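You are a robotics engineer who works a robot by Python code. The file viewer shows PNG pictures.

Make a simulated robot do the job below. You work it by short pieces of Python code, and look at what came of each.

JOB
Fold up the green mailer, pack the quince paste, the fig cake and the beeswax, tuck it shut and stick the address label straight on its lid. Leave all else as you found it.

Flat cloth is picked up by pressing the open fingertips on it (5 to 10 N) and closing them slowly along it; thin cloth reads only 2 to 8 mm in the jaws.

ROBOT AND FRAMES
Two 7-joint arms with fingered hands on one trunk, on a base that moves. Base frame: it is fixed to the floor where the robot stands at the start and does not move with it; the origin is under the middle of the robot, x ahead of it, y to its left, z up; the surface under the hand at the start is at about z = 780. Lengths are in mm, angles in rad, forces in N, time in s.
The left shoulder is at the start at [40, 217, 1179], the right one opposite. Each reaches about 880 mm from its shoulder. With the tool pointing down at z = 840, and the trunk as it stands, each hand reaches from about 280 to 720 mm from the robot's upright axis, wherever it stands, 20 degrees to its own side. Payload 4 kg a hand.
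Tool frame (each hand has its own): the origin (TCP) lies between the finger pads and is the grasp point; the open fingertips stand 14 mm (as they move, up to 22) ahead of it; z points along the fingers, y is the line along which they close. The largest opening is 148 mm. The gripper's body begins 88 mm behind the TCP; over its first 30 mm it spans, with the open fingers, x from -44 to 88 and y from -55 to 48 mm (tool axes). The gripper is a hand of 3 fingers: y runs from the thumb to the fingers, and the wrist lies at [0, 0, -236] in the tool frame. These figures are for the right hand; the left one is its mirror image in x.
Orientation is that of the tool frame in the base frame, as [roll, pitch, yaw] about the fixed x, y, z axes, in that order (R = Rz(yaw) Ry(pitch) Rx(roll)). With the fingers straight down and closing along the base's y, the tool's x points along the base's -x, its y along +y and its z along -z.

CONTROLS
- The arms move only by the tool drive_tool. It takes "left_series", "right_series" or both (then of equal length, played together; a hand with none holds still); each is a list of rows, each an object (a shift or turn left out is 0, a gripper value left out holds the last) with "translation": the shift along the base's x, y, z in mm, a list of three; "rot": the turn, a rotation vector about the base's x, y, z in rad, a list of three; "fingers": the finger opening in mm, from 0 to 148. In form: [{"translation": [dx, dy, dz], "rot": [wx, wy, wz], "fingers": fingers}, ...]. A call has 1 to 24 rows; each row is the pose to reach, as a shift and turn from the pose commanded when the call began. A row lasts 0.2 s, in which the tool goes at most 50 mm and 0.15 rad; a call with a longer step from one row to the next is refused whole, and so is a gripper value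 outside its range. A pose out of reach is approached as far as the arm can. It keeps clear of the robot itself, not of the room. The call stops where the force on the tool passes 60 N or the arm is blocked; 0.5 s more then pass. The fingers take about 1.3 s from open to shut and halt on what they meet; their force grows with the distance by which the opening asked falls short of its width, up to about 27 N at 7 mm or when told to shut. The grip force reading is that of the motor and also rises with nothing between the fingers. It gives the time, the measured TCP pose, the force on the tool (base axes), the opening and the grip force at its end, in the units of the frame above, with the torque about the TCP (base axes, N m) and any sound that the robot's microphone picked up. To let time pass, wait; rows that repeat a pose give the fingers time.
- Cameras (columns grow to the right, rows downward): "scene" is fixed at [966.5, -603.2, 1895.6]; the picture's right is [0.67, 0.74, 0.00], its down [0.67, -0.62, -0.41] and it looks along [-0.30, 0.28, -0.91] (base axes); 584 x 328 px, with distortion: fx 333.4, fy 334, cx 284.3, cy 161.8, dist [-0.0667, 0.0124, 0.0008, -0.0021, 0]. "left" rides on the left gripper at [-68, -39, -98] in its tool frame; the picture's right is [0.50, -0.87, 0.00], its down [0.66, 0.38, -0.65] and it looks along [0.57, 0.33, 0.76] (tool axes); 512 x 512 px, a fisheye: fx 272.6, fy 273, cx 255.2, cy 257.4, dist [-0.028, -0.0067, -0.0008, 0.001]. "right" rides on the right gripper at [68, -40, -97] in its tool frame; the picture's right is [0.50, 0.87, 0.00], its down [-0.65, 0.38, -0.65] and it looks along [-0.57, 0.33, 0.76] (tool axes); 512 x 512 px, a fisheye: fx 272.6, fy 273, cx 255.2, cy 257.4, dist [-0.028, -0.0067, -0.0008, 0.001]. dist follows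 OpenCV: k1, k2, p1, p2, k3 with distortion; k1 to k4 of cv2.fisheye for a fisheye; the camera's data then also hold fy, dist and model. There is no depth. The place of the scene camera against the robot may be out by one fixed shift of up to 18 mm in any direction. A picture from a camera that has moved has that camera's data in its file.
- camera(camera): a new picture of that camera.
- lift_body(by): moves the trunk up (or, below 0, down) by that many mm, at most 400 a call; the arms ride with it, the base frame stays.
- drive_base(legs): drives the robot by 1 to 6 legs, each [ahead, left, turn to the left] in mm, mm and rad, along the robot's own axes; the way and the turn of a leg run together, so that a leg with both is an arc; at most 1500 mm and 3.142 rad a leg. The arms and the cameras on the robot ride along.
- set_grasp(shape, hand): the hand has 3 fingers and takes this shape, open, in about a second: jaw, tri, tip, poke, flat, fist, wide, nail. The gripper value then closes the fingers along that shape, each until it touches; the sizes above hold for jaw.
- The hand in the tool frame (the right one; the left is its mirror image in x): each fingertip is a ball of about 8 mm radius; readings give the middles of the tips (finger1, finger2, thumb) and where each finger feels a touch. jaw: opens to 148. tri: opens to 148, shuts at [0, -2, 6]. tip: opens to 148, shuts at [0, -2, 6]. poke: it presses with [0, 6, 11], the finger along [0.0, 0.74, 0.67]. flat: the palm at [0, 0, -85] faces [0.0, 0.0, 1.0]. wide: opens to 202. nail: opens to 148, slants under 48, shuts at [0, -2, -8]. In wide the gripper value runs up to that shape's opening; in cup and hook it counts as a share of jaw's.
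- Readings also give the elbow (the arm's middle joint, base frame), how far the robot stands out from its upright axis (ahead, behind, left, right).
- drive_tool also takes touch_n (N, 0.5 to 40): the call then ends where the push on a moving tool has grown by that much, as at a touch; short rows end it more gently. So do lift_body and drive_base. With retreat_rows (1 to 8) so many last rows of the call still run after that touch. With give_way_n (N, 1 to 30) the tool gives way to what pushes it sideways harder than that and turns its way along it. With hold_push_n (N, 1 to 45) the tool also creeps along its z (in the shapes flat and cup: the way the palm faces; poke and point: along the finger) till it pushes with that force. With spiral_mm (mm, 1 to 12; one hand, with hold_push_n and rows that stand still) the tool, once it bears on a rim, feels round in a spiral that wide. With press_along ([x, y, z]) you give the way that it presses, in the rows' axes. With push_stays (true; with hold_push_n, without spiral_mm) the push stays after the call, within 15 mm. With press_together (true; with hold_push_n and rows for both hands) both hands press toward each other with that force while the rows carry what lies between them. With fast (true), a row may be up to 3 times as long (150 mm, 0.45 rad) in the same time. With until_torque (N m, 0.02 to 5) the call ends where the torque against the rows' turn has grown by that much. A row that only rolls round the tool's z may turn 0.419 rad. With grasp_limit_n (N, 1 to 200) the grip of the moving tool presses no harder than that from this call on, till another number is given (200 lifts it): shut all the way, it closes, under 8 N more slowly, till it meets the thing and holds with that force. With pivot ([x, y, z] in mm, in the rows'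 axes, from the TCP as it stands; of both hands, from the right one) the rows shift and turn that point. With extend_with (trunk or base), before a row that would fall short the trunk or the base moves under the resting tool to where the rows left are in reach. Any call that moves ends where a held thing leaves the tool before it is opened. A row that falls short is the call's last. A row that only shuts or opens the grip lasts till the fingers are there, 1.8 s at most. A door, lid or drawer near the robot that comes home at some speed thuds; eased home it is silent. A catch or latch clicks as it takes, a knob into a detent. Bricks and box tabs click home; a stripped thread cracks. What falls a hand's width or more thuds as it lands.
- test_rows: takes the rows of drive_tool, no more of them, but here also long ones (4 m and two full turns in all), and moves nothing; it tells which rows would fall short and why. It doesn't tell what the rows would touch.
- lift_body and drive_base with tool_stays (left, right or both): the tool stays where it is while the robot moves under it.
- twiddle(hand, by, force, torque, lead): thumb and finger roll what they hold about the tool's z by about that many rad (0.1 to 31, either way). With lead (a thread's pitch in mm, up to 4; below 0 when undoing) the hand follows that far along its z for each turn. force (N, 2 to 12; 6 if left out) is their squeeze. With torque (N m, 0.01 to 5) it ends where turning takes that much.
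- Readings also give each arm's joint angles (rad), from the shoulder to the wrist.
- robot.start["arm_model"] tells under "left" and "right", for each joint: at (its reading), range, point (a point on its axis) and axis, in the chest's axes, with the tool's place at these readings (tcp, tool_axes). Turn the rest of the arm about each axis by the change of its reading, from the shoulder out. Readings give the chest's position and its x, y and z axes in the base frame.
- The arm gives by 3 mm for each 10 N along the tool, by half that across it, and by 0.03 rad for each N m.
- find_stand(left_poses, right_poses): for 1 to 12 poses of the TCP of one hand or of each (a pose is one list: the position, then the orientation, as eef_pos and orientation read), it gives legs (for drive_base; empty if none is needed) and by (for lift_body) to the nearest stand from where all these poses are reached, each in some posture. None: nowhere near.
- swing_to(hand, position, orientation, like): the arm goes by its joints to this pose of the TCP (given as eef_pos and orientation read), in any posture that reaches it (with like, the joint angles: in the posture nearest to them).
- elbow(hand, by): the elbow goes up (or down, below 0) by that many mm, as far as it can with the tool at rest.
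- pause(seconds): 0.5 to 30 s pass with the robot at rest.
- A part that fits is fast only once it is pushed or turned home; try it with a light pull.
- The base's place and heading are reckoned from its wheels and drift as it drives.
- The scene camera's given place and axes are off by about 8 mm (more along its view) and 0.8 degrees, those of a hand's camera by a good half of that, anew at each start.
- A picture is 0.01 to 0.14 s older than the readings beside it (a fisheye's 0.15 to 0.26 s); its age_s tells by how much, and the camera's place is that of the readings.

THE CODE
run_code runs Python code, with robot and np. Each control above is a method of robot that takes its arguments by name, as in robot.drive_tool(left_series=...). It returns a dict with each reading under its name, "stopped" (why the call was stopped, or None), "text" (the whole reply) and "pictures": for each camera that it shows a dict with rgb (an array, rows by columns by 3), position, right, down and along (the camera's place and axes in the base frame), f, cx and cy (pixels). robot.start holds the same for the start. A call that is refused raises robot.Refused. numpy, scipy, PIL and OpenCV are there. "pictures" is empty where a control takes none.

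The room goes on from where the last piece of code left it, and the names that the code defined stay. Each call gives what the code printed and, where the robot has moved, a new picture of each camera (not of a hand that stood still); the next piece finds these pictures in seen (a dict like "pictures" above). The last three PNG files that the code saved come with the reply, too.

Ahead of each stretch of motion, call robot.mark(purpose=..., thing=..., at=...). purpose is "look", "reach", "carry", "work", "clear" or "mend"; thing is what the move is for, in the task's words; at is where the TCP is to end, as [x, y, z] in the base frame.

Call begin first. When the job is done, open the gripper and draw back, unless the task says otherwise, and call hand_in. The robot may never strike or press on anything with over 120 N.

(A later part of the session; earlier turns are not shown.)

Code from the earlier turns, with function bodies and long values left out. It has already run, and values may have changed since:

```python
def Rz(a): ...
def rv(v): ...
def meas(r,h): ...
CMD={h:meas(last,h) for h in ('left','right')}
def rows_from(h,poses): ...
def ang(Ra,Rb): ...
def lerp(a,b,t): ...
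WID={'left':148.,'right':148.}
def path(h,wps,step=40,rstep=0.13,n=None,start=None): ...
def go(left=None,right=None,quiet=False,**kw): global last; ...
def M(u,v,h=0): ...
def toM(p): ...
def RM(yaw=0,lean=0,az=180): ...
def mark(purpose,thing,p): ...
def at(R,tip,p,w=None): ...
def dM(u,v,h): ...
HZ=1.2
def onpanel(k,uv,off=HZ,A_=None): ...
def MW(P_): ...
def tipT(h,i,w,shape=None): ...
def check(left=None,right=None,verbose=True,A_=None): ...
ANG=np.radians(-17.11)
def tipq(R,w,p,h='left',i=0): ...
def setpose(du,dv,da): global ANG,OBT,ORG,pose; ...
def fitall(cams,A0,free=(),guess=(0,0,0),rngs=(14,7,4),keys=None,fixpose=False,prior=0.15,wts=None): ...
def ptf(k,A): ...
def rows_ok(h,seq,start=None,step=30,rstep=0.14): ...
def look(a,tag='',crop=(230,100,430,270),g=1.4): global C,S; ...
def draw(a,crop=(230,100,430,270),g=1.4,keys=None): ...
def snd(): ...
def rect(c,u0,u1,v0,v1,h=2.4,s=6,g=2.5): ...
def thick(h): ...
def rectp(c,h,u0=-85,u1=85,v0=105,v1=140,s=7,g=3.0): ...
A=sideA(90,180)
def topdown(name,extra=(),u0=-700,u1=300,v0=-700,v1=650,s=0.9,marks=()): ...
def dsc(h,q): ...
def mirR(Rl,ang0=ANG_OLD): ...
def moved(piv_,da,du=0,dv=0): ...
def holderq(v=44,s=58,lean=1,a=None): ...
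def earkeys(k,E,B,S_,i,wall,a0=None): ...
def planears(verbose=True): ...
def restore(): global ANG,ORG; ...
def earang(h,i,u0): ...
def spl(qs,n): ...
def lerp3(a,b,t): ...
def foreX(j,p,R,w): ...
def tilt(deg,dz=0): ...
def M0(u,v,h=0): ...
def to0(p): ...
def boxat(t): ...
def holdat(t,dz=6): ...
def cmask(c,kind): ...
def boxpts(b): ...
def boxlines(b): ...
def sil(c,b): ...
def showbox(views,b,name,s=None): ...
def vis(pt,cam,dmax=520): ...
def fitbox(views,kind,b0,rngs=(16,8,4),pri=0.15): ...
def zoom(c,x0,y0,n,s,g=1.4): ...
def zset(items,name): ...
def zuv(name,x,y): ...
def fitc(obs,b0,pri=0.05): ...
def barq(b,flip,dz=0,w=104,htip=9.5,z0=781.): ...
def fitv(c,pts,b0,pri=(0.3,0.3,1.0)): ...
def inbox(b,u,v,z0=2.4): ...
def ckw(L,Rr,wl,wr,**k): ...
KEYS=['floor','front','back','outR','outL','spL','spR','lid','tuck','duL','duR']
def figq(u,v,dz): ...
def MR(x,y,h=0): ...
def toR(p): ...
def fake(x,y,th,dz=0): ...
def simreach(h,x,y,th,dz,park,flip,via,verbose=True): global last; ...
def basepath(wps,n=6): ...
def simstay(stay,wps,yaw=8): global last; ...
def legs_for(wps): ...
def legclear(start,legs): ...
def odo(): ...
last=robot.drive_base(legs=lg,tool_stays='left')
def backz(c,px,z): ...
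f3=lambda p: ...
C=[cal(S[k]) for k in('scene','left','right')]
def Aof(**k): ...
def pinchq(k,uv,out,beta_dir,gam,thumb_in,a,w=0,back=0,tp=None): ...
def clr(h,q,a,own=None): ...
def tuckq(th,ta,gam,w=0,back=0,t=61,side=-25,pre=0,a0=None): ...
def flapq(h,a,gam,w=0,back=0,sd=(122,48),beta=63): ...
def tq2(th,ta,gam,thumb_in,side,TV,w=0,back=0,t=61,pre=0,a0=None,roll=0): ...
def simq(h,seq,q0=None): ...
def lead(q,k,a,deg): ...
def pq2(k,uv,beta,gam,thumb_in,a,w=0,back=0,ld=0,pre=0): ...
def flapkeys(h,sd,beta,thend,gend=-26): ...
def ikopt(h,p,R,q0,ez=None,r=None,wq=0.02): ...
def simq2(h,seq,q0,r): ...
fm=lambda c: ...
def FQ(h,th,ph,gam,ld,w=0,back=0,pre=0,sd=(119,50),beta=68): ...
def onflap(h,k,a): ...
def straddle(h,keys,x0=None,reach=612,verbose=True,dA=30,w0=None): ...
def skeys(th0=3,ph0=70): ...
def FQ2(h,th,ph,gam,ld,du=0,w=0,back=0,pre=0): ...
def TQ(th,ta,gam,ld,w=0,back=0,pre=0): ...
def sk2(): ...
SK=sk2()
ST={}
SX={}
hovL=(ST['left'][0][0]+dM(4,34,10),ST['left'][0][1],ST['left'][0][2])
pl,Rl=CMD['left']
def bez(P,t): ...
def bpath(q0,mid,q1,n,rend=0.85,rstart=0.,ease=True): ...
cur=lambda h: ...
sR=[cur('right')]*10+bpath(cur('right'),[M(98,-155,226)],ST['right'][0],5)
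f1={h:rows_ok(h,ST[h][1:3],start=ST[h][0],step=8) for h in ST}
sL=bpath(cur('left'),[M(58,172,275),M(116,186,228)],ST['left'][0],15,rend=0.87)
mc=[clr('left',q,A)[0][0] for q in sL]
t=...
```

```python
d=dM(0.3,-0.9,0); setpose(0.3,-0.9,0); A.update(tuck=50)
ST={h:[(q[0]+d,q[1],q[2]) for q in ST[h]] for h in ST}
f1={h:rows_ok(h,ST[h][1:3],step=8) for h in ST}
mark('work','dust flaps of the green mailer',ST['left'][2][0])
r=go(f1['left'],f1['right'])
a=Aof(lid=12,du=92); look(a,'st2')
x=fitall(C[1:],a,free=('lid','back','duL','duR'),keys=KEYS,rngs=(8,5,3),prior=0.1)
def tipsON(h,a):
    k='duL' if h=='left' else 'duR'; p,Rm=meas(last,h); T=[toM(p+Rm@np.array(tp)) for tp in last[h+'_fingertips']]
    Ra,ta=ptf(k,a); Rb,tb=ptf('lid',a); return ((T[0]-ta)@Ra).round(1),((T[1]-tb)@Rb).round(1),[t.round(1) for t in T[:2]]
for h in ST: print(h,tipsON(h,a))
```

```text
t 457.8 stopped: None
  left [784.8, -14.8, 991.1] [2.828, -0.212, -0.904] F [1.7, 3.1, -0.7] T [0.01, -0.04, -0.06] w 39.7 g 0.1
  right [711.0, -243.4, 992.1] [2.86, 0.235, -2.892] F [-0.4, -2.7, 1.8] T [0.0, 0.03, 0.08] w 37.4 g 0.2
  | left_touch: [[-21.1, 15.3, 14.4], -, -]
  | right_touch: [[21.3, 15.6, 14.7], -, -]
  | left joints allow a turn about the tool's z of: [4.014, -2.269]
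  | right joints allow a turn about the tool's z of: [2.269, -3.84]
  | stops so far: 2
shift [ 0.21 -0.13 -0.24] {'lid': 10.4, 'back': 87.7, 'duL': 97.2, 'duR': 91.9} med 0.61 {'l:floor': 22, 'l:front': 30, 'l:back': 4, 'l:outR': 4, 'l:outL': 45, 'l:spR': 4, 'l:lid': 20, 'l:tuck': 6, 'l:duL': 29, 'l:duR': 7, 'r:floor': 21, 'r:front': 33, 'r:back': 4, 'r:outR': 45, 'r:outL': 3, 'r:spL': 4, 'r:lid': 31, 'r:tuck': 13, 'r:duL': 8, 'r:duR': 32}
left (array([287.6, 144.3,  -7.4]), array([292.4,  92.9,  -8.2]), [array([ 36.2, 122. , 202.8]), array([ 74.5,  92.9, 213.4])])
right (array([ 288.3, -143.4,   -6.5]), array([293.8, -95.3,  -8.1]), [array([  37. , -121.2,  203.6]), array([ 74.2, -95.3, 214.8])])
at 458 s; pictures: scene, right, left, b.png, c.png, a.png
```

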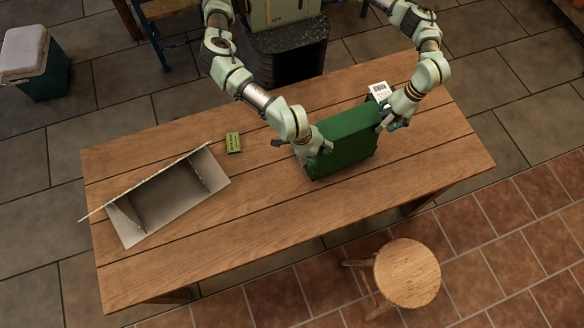

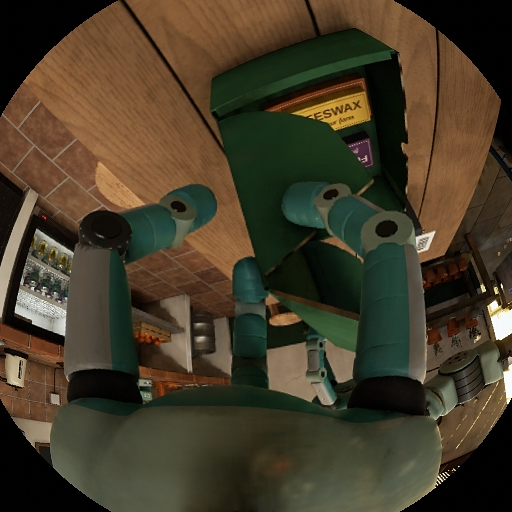

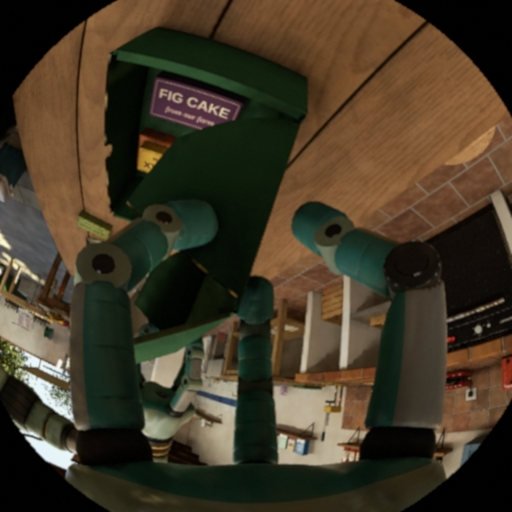

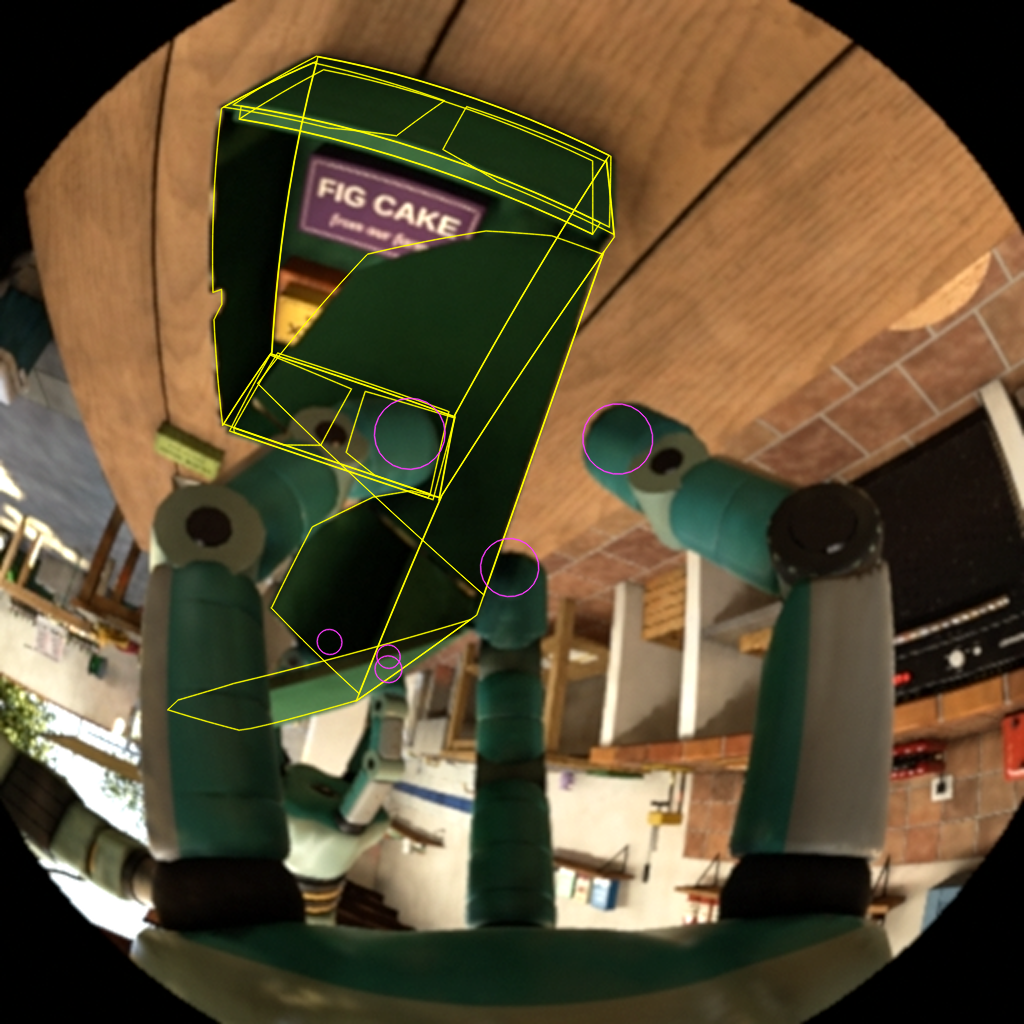

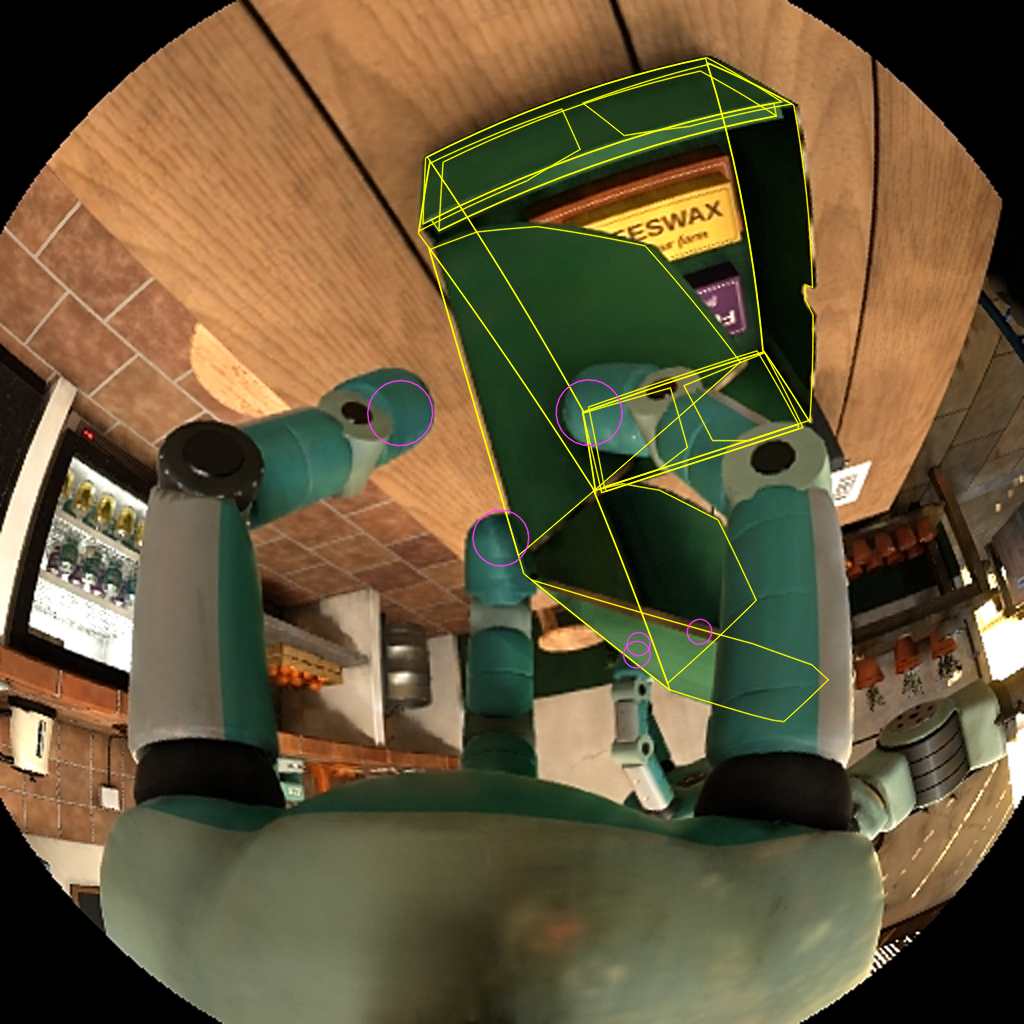

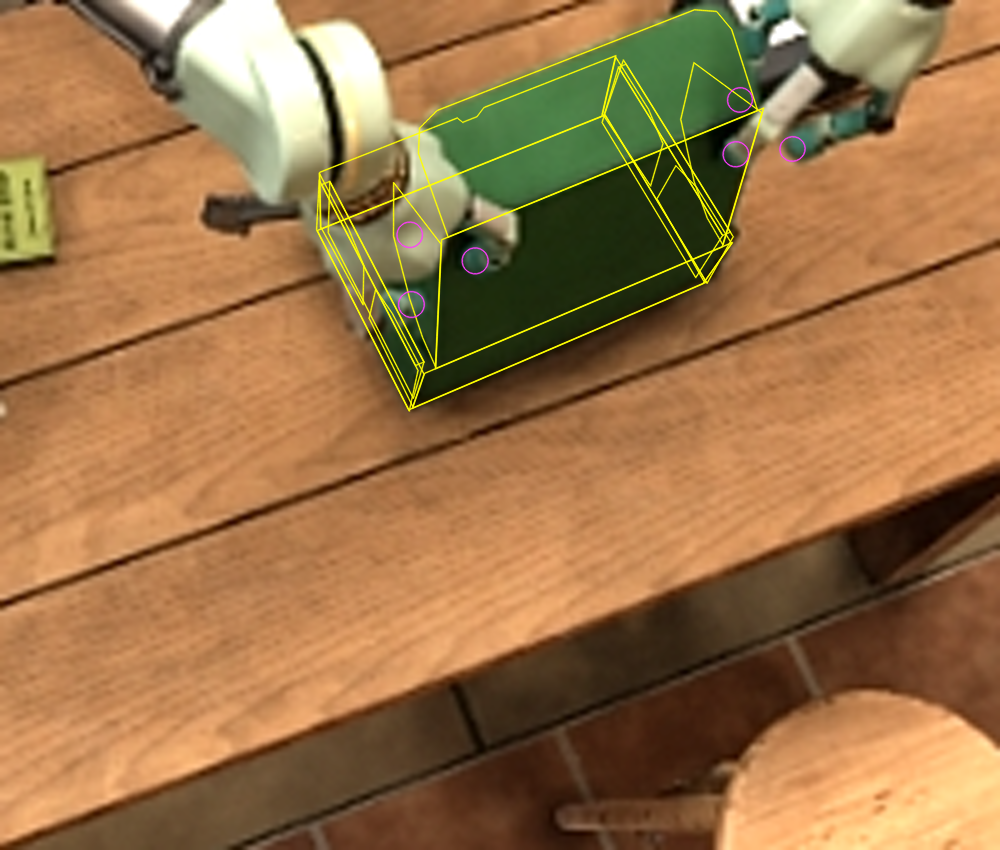

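```python
f2={h:rows_ok(h,ST[h][3:],step=14) for h in ST}
print([len(v) for v in f2.values()])
mark('work','lid of the green mailer',ST['left'][-1][0])
r=go(f2['left'],f2['right'])
a=Aof(lid=52,du=93); look(a,'st5')
```

```text
[9, 9]
t 460.6 stopped: None
  left [713.5, 9.4, 938.4] [2.838, -0.596, -0.983] F [0.9, 1.5, 0.8] T [-0.03, -0.01, 0.0] w 37.7 g 0.0
  right [636.2, -221.0, 938.4] [2.849, 0.599, -2.782] F [0.6, -1.1, 1.7] T [0.0, -0.03, 0.01] w 37.0 g 0.2
  | left_touch: [[-21.3, 17.6, 15.9], [19.2, 17.5, 14.7], -]
  | right_touch: [[20.8, 17.9, 16.0], [-20.7, 17.1, 15.1], -]
  | left joints allow a turn about the tool's z of: [4.363, -2.094]
  | right joints allow a turn about the tool's z of: [2.269, -4.189]
  | stops so far: 2
at 461 s; pictures: scene, right, left, b.png, c.png, a.png
```

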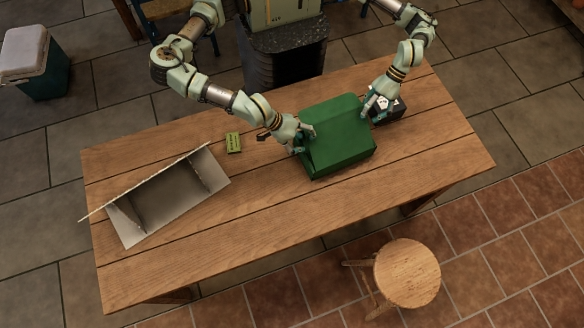

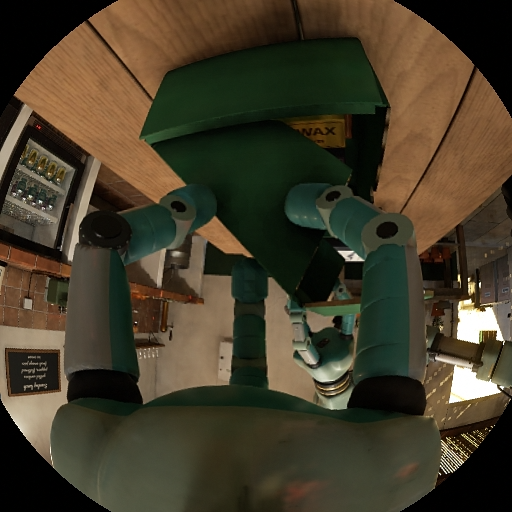

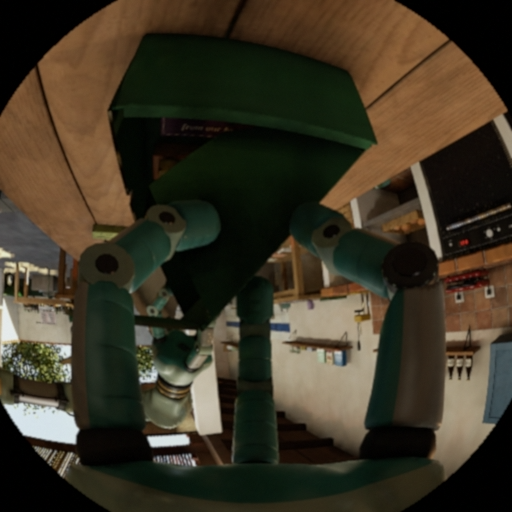

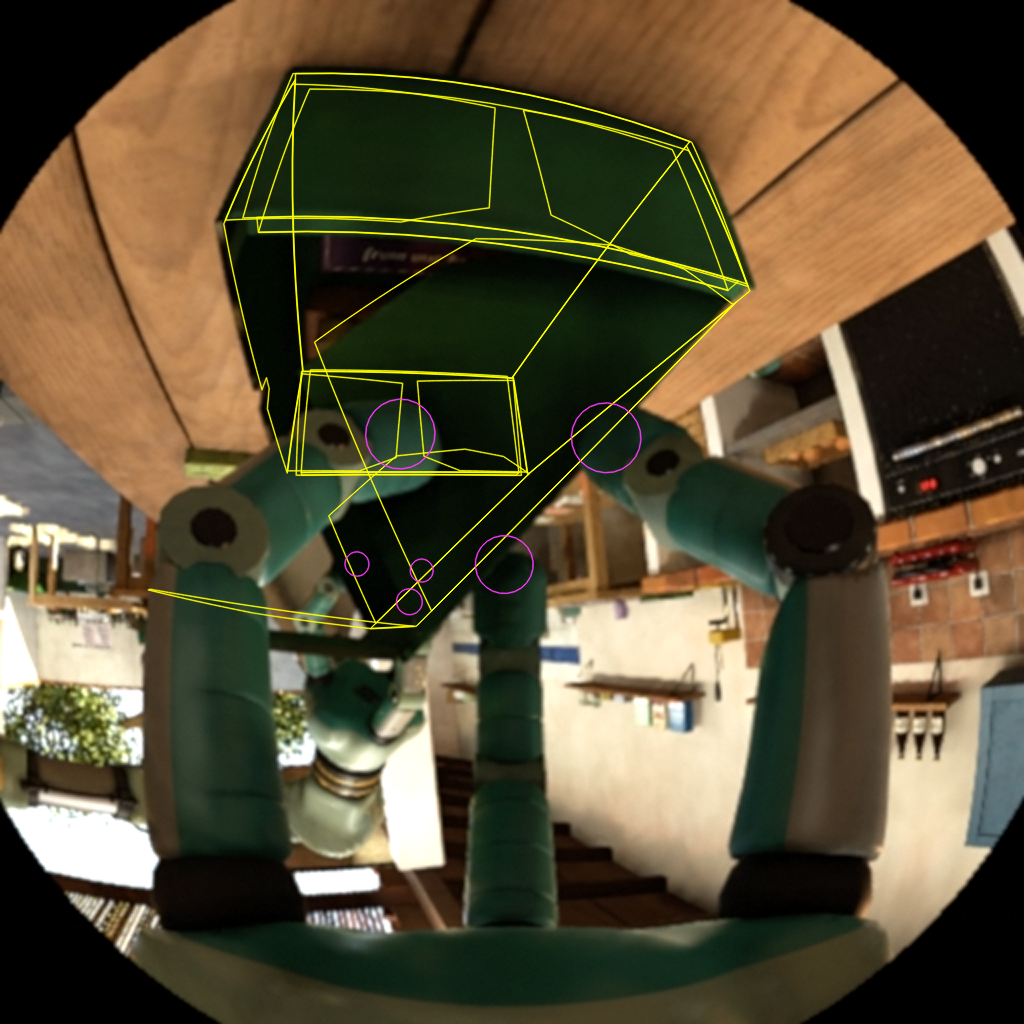

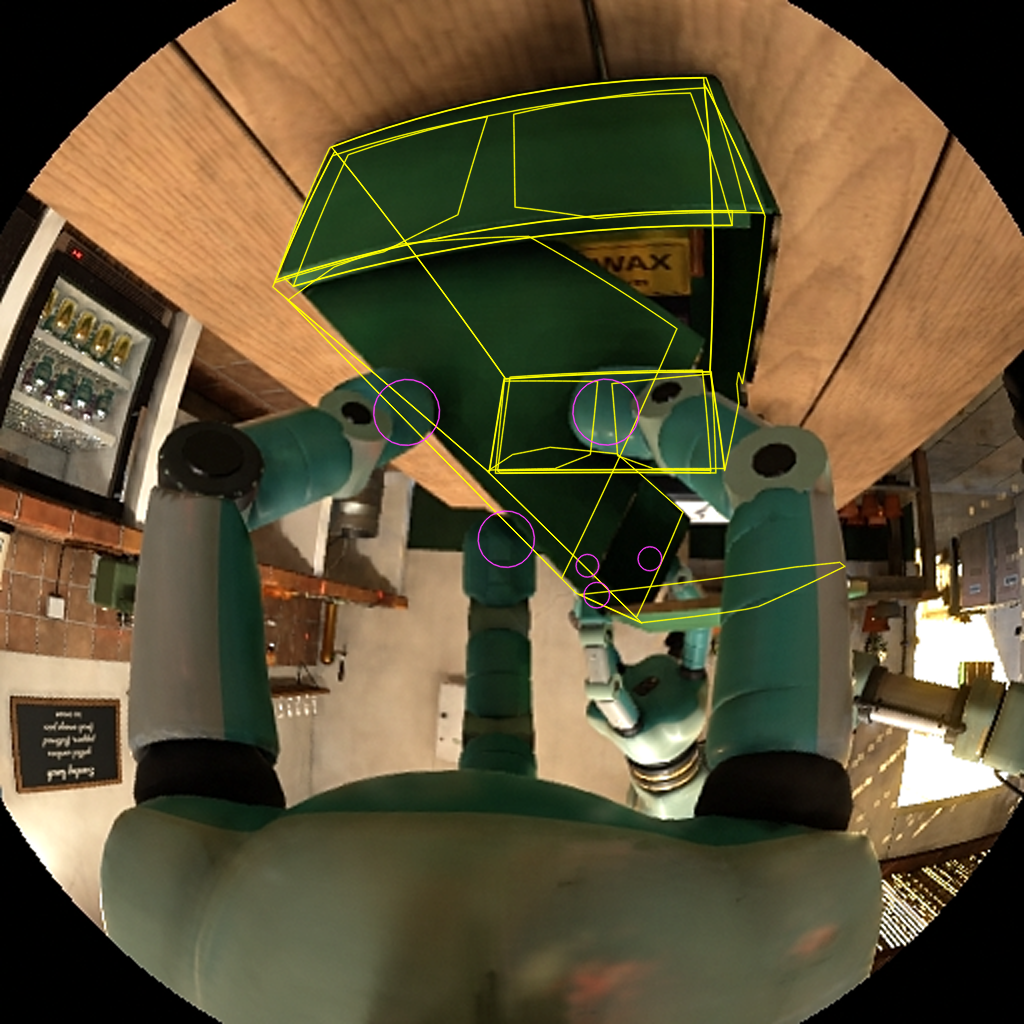

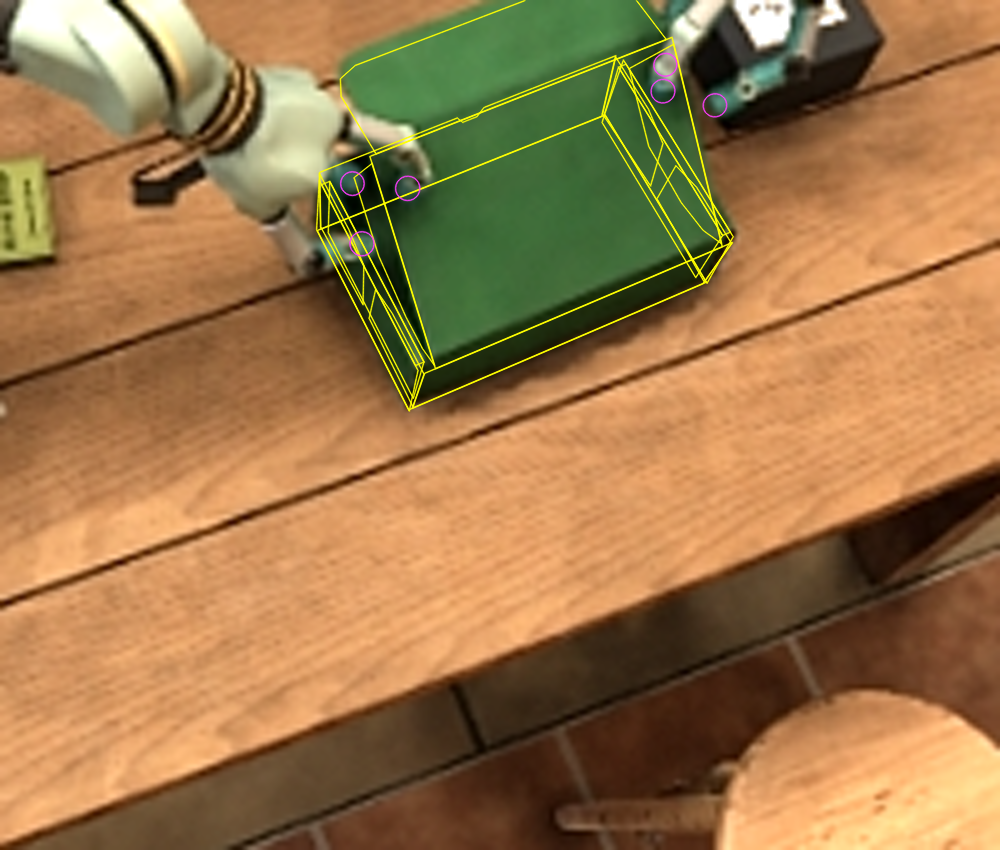

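```python
a=Aof(lid=51,du=93,tuck=47,back=87.5)
x=fitall(C[1:],a,free=('lid','back','front'),keys=KEYS,guess=(-4,0,0),rngs=(8,5,3),prior=0.1)
x1=fitall(C,a,free=('lid','back','front','tuck'),keys=KEYS,guess=(-4,0,0),rngs=(8,5,3),prior=0.1)
setpose(*((x[:3]+x1[:3])/2)); A.update(lid=(x[3]+x1[3])/2,back=(x[4]+x1[4])/2,front=(x[5]+x1[5])/2,tuck=47,duL=93,duR=93)
draw(A,(260,70,460,240))
for h in ST: print(h,tipsON(h,A))
```

```text
shift [-4.26  0.11 -0.86] {'lid': 50.0, 'back': 87.2, 'front': 85.6} med 0.66 {'l:floor': 22, 'l:front': 24, 'l:back': 3, 'l:outL': 34, 'l:spL': 7, 'l:duL': 12, 'l:duR': 3, 'r:floor': 17, 'r:front': 22, 'r:back': 10, 'r:outR': 43, 'r:spR': 6, 'r:tuck': 18, 'r:duR': 18}
shift [-3.85  1.36 -0.54] {'lid': 48.6, 'back': 88.3, 'front': 85.4, 'tuck': 46.9} med 0.82 {'s:floor': 50, 's:front': 7, 's:back': 44, 's:outR': 23, 's:outL': 17, 's:spL': 6, 's:lid': 16, 's:tuck': 41, 's:duL': 13, 's:duR': 4, 'l:floor': 23, 'l:front': 22, 'l:back': 2, 'l:outL': 37, 'l:spL': 6, 'l:duL': 11, 'l:duR': 2, 'r:floor': 10, 'r:front': 21, 'r:back': 7, 'r:outR': 40, 'r:spR': 6, 'r:lid': 2, 'r:tuck': 21, 'r:duL': 2, 'r:duR': 19}
left (array([286.3, 148.8,  -6.4]), array([282.6,  94.4,  -5.4]), [array([-33.3, 120.3, 141.8]), array([ -2.3,  94.4, 169.4])])
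right (array([ 287.2, -148.9,   -9.3]), array([283.4, -98.3,  -4.6]), [array([ -34. , -123.2,  142.2]), array([ -3.4, -98.3, 169.4])])
at 461 s; pictures: b.png, c.png, a.png
```

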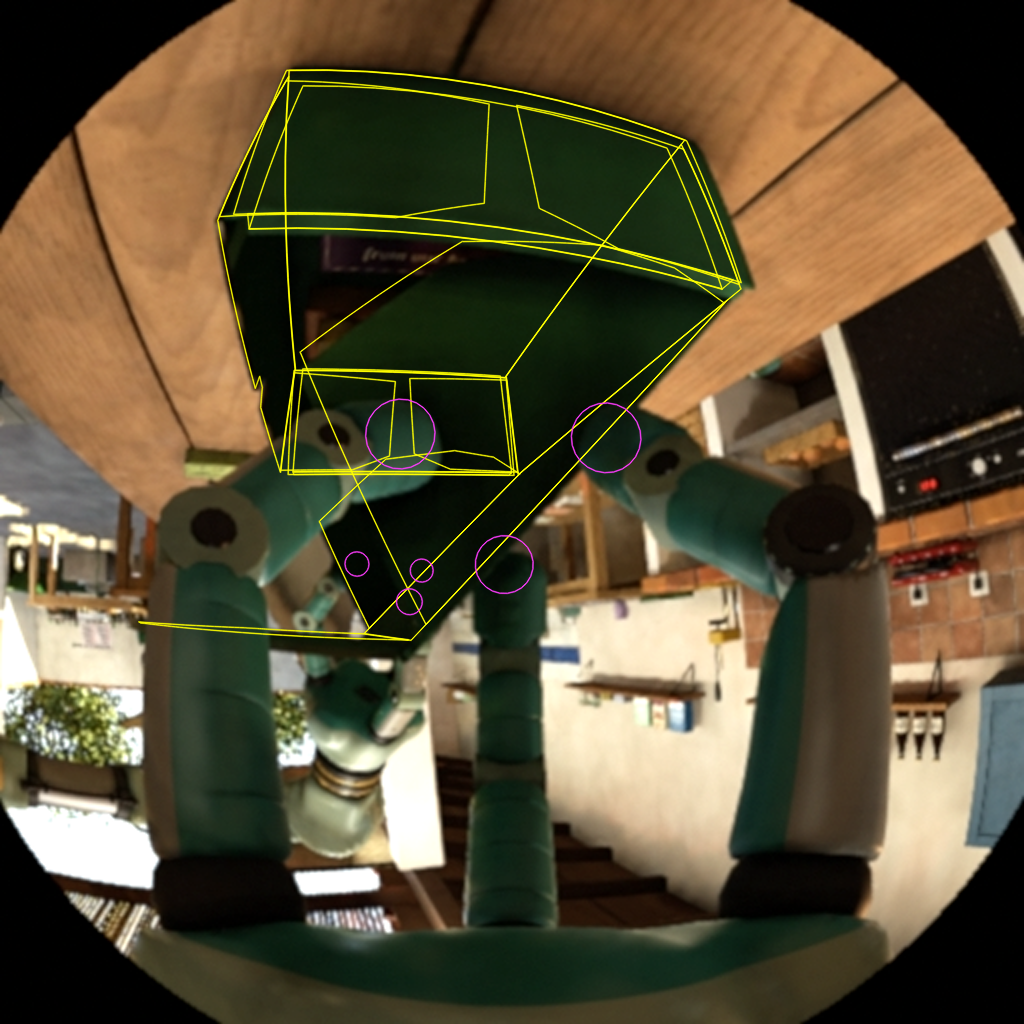

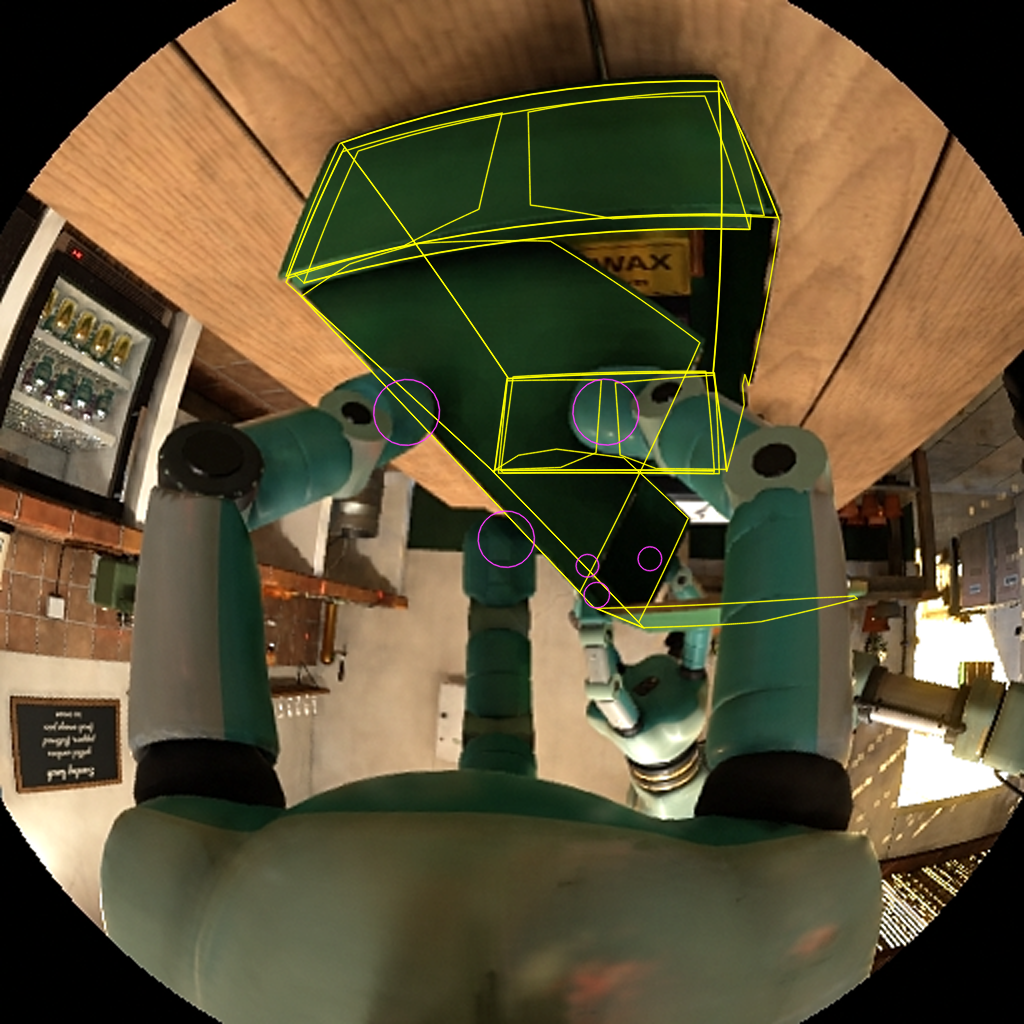

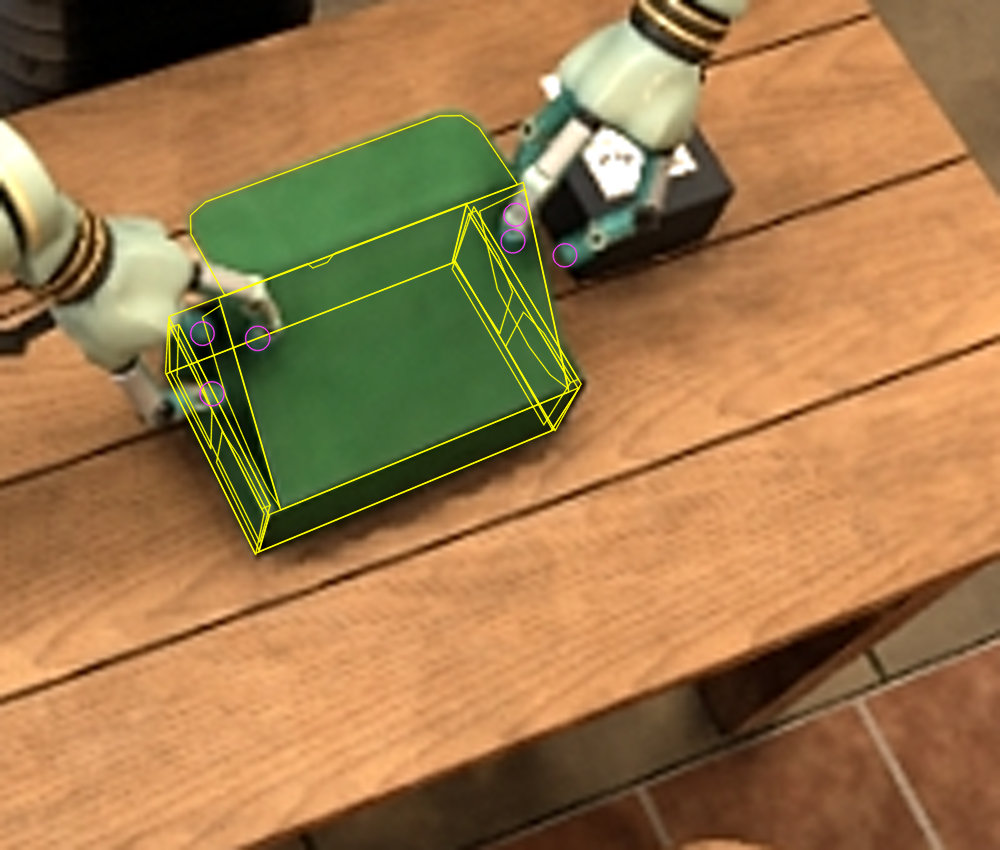

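```python
setpose(1,0,0); A.update(lid=50.6,back=87.2,front=85.5)
wt=onpanel('front',(-158.5,0),2.4,A); print('front top inner',wt.round(1))
for bk in(88,85):
  for ta in(92,96,100):
    for al in np.arange(34,15,-0.25):
        a=Aof(back=bk,lid=180-bk-al,tuck=ta); p=onpanel('tuck',(391,0),0,a)
        if p[2]<wt[2]: print(bk,ta,'alpha',al,'margin',(p[0]-wt[0]).round(1)); break
def pushq(th,ta,t,v,gap,R,w=0):
    a=Aof(lid=th,tuck=ta); return tipq(R,w,onpanel('tuck',(317+t,v),-8-gap,a),'left',2),a
KP=[(50.6,47,53,4),(51.5,60,51,-1),(53,75,49,-3),(56,89,47,-4),(60,98,46,-4),(65,100,45,-4),(68.5,99,45,-3.5),(71.5,96,44,-3)]
def lidrot(q,th,th0,keepR=0.0,tp=None):
    hg=MW(onpanel('lid',(159.5,0),HZ,A)); D=rv(-dM(0,1,0)*np.radians(th-th0)); R=rv(-dM(0,1,0)*np.radians(th-th0)*keepR)@q[1]
    p=q[0]+q[1]@tp; return (hg+D@(p-hg)-R@tp,R,q[2])
tB=tipT('right',1,37,'jaw'); qR=cur('right')
RR=[lidrot(qR,k[0],50.6,0.3,tB) for k in KP]
for q,k in list(zip(RR,KP))[::2]+[(RR[-1],KP[-1])]: print(toM(q[0]).round(),fm([c for c in sorted(set(clr('right',q,Aof(lid=k[0],tuck=k[1],du=120),'lid')))]))
for yaw,lean,az in((100,26,140),(110,28,130),(90,24,150),(110,22,130)):
    Rp=RM(yaw,lean,az); qs=[pushq(th,ta,t,10,g,Rp) for th,ta,t,g in KP]
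    s0=path('left',[qs[0][0]]); Q,E,m=simq('left',s0+[q for q,a in qs]); print(yaw,lean,az,E.max().round(),m.round(2),Q[-1].round(2),fm(clr('left',*qs[-1],'tuck')))
    check([q for q,a in qs],RR)
```

```text
front top inner [-85.    0.   79.6]
88 92 alpha 24.75 margin -5.0
88 96 alpha 25.5 margin -0.3
88 100 alpha 26.0 margin 4.6
85 92 alpha 25.0 margin -0.9
85 96 alpha 25.5 margin 3.9
85 100 alpha 26.25 margin 8.8
[  -8. -121.  157.] [(9, 'duR', 'f1.2'), (15, 'lid', 'f1.1'), (17, 'tuck', 'f1.1')]
[ -11. -121.  153.] [(9, 'duR', 'f1.2'), (16, 'lid', 'f1.1'), (18, 'tuck', 'f1.1')]
[ -20. -121.  141.] [(9, 'duR', 'f1.2'), (12, 'tuck', 'f0.2'), (17, 'lid', 'f1.1')]
[ -29. -121.  126.] [(9, 'duR', 'f1.2'), (10, 'tuck', 'f0.2'), (19, 'lid', 'f1.1')]
[ -32. -121.  120.] [(9, 'duR', 'f1.2'), (10, 'tuck', 'f0.2'), (14, 'inR', 'f0.2')]
100 26 140 0.0 [1.36 0.84 1.15 0.43 0.3  0.99 1.68] [ 1.41  0.46 -1.41  2.08 -2.56  1.75  1.29] [(-5, 'lid', 'f2.1'), (0, 'tuck', 'f2.1'), (4, 'front', 'f0.2')]
8 rows {'l -ik': (-0.2, 6), 'l table': (84, 7, 'f0.2'), 'r -ik': (-0.2, 0), 'r board': (89, 7, 'fore'), 'r table': (96, 7, 'f0.2'), 'hands': (101, 6, 'f1.0', 'f1.1'), 'l disp': (120, 7, 'cam')}
  left [ 1.41  0.46 -1.41  2.08 -2.57  1.75  1.28] elbow [-174.  353.  274.]
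  right [ 1.84  0.79 -2.04  1.86 -1.51  0.64  1.47] elbow [-286. -451.  384.]
110 28 130 0.0 [1.44 0.88 1.25 0.44 0.33 1.02 1.59] [ 1.33  0.5  -1.32  2.08 -2.53  1.7   1.42] [(-7, 'lid', 'f2.1'), (-2, 'tuck', 'f2.1'), (5, 'front', 'f0.2')]
8 rows {'l -ik': (-0.3, 0), 'l table': (85, 7, 'f0.2'), 'r -ik': (-0.2, 0), 'r board': (89, 7, 'fore'), 'r table': (96, 7, 'f0.2'), 'hands': (98, 6, 'f1.0', 'f1.1'), 'l disp': (104, 7, 'cam')}
  left [ 1.33  0.5  -1.32  2.08 -2.53  1.7   1.41] elbow [-183.  367.  252.]
  right [ 1.84  0.79 -2.04  1.86 -1.51  0.64  1.47] elbow [-286. -451.  384.]
90 24 150 0.0 [1.29 0.81 1.07 0.45 0.3  0.96 1.7 ] [ 1.48  0.42 -1.5   2.06 -2.56  1.78  1.15] [(-4, 'lid', 'f2.1'), (1, 'tuck', 'f2.1'), (4, 'front', 'f0.2')]
8 rows {'l -ik': (-0.2, 6), 'l table': (84, 7, 'f0.2'), 'r -ik': (-0.2, 0), 'r board': (89, 7, 'fore'), 'r table': (96, 7, 'f0.2'), 'hands': (105, 5, 'f2.1', 'f1.2')}
  left [ 1.48  0.42 -1.49  2.06 -2.57  1.79  1.14] elbow [-166.  338.  295.]
  right [ 1.84  0.79 -2.04  1.86 -1.51  0.64  1.47] elbow [-286. -451.  384.]
110 22 130 0.0 [1.39 0.83 1.21 0.52 0.4  0.96 1.64] [ 1.39  0.45 -1.35  2.   -2.46  1.77  1.36] [(-8, 'lid', 'f2.1'), (-4, 'tuck', 'f2.1'), (6, 'front', 'f0.2')]
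8 rows {'l -ik': (-0.3, 5), 'l table': (86, 7, 'f0.2'), 'r -ik': (-0.2, 0), 'r board': (89, 7, 'fore'), 'r table': (96, 7, 'f0.2'), 'hands': (92, 6, 'f1.0', 'f1.1'), 'l disp': (116, 7, 'cam')}
  left [ 1.39  0.45 -1.35  2.   -2.46  1.78  1.36] elbow [-173.  350.  268.]
  right [ 1.84  0.79 -2.04  1.86 -1.51  0.64  1.47] elbow [-286. -451.  384.]
at 461 s; pictures: none, as the robot has not moved
```

```python
tP=(tipT('left',2,0,'jaw')+tipT('left',1,0,'jaw'))/2
def Rpush(lean,az):
    dv=tipT('left',2,0,'jaw')-tipT('left',1,0,'jaw')
    ys=np.arange(120,185,1.); e=[abs((Rz(-ANG)@RM(y,lean,az)@dv)@np.array([-0.9,0,0.43])) for y in ys]; y=ys[int(np.argmin(e))]; return RM(y,lean,az),y
def pushq(th,ta,t,v,gap,R,w=0):
    a=Aof(lid=th,tuck=ta); return at(R,tP,MW(onpanel('tuck',(317+t,v),-8-gap,a)),w),a
KP=[(50.6,47,53,5),(51.5,60,51,-1),(53,75,49,-3),(55.5,88,47,-4),(58.5,97,46,-4),(61.5,102,45,-4),(65,103,45,-4),(68,101,44.5,-3.5),(71,97,44,-3)]
RR=[lidrot(qR,k[0],50.6,0.3,tB) for k in KP]
for lean,az in((20,150),(22,165),(24,140)):
    Rp,y=Rpush(lean,az); qs=[pushq(th,ta,t,0,g,Rp) for th,ta,t,g in KP]
    s0=path('left',[qs[0][0]]); Q,E,m=simq('left',s0+[q for q,a in qs]); print(y,lean,az,E.max().round(),m.round(2),Q[-1].round(2),fm(clr('left',*qs[-1],'tuck')),fm(clr('left',*qs[0],'tuck')))
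    check([q for q,a in qs],RR)
```

```text
158.0 20 150 0.0 [1.39 0.73 1.23 0.54 0.22 0.73 0.87] [ 1.39  0.35 -1.34  1.97 -2.64  2.    2.13] [(2, 'lid', 'f1.1'), (4, 'tuck', 'f1.1'), (7, 'front', 'f0.2')] [(24, 'tuck', 'f0.1'), (45, 'lid', 'f1.2'), (96, 'duL', 'f2.0')]
9 rows {'l -ik': (-0.2, 4), 'l table': (88, 8, 'f0.2'), 'r -ik': (-0.2, 0), 'r board': (89, 8, 'fore'), 'r table': (97, 8, 'f0.2'), 'hands': (70, 6, 'f1.0', 'f1.1')}
  left [ 1.38  0.35 -1.34  1.97 -2.65  2.    2.12] elbow [-164.  314.  266.]
  right [ 1.84  0.79 -2.04  1.85 -1.5   0.65  1.46] elbow [-286. -451.  384.]
155.0 22 165 0.0 [1.34 0.69 1.14 0.51 0.15 0.69 0.88] [ 1.44  0.31 -1.42  1.99 -2.71  2.05  2.12] [(6, 'front', 'f0.2'), (6, 'lid', 'f1.1'), (6, 'tuck', 'f1.1')] [(23, 'tuck', 'f0.1'), (45, 'lid', 'f1.2'), (102, 'duL', 'f2.0')]
9 rows {'l -ik': (-0.2, 4), 'l table': (87, 8, 'f0.2'), 'r -ik': (-0.2, 0), 'r board': (89, 8, 'fore'), 'r table': (97, 8, 'f0.2'), 'hands': (68, 6, 'f1.0', 'f1.1')}
  left [ 1.43  0.31 -1.42  1.99 -2.72  2.06  2.11] elbow [-159.  299.  280.]
  right [ 1.84  0.79 -2.04  1.85 -1.5   0.65  1.46] elbow [-286. -451.  384.]
162.0 24 140 0.0 [1.45 0.77 1.29 0.49 0.2  0.79 0.8 ] [ 1.32  0.4  -1.27  2.02 -2.66  1.94  2.21] [(2, 'lid', 'f1.1'), (4, 'tuck', 'f1.1'), (7, 'front', 'f0.2')] [(23, 'tuck', 'f2.1'), (45, 'lid', 'f1.2'), (92, 'duL', 'f2.0')]
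9 rows {'l -ik': (-0.3, 4), 'l table': (88, 8, 'f0.2'), 'r -ik': (-0.2, 0), 'r board': (89, 8, 'fore'), 'r table': (97, 8, 'f0.2'), 'hands': (76, 6, 'f1.0', 'f1.1'), 'l disp': (110, 8, 'fore')}
  left [ 1.31  0.39 -1.27  2.02 -2.66  1.94  2.2 ] elbow [-173.  332.  245.]
  right [ 1.84  0.79 -2.04  1.85 -1.5   0.65  1.46] elbow [-286. -451.  384.]
at 461 s; pictures: none, as the robot has not moved
```

```python
Rp,_=Rpush(20,150); qs=[pushq(th,ta,t,0,g,Rp) for th,ta,t,g in KP]
sL=bpath(cur('left'),[M(-12,150,235),M(-85,70,255)],qs[0][0],11,rend=0.9,rstart=0.1)
a88=Aof(du=88)
mc=[fm(clr('left',q,a88))[0] for q in sL]; print(mc, max(np.linalg.norm(a[0]-b[0]) for a,b in zip([cur('left')]+sL,sL)), max(ang(a[1],b[1]) for a,b in zip(sL,sL[1:])))
rowsL=sL+[q for q,a in qs[1:]]; rowsR=[cur('right')]*len(sL)+RR[1:]
t=robot.test_rows(left_series=rows_from('left',rowsL),right_series=rows_from('right',rowsR))['text'][:250]; print(t)
if t.startswith('every') and min(c[0] for c in mc)>=3:
    mark('reach','tuck of the green mailer',sL[-1][0])
    r=go(left=sL)
    look(a88,'tp0'); print(np.round(last['left_joint angles'],2))
```

```text
[(1, 'duL', 'f0.2'), (4, 'lid', 'f0.2'), (11, 'tuck', 'f0.2'), (21, 'tuck', 'f0.2'), (27, 'tuck', 'f0.2'), (29, 'tuck', 'f0.2'), (28, 'tuck', 'f0.2'), (23, 'tuck', 'f0.2'), (16, 'tuck', 'f0.2'), (9, 'tuck', 'f0.2'), (3, 'tuck', 'f0.2')] 26.91079547577259 0.06010455689081238
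every row is in reach
left fingertips at the last pose, as now bent (base frame): [[582.0, -77.0, 871.0], [615.0, -107.0, 888.0], [625.0, -61.0, 878.0]]
right fingertips at the last pose, as now bent (base frame): [[595.0, -206.0, 885.0], [629.0, -19
at 461 s; pictures: scene
```

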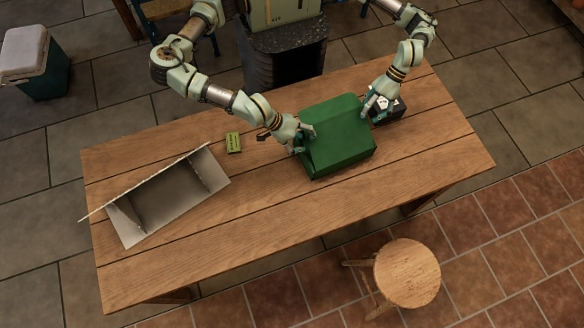

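```python
sL=bpath(cur('left'),[M(-12,168,228),M(-85,70,255)],qs[0][0],11,rend=0.9,rstart=0.1)
mc=[fm(clr('left',q,a88))[0][0] for q in sL]; print(mc)
mark('reach','tuck of the green mailer',sL[-1][0])
r=go(left=sL)
look(a88,'tp0'); print(np.round(last['left_joint angles'],2))
```

```text
[6, 9, 11, 18, 25, 28, 27, 23, 16, 9, 3]
t 464.0 stopped: None
  left [599.1, -78.3, 983.8] [3.095, -0.347, -0.698] F [-0.2, -0.5, 1.2] T [-0.01, -0.01, -0.01] w 0.0 g 23.9
  | right_touch: [[20.2, 16.6, 15.1], [-18.9, 16.6, 15.2], -]
  | left joints allow a turn about the tool's z of: [5.411, -1.222]
  | stops so far: 2
[ 1.6   0.33 -1.26  1.97 -2.48  2.13  2.1 ]
at 464 s; pictures: scene, left, b.png, c.png, a.png
```

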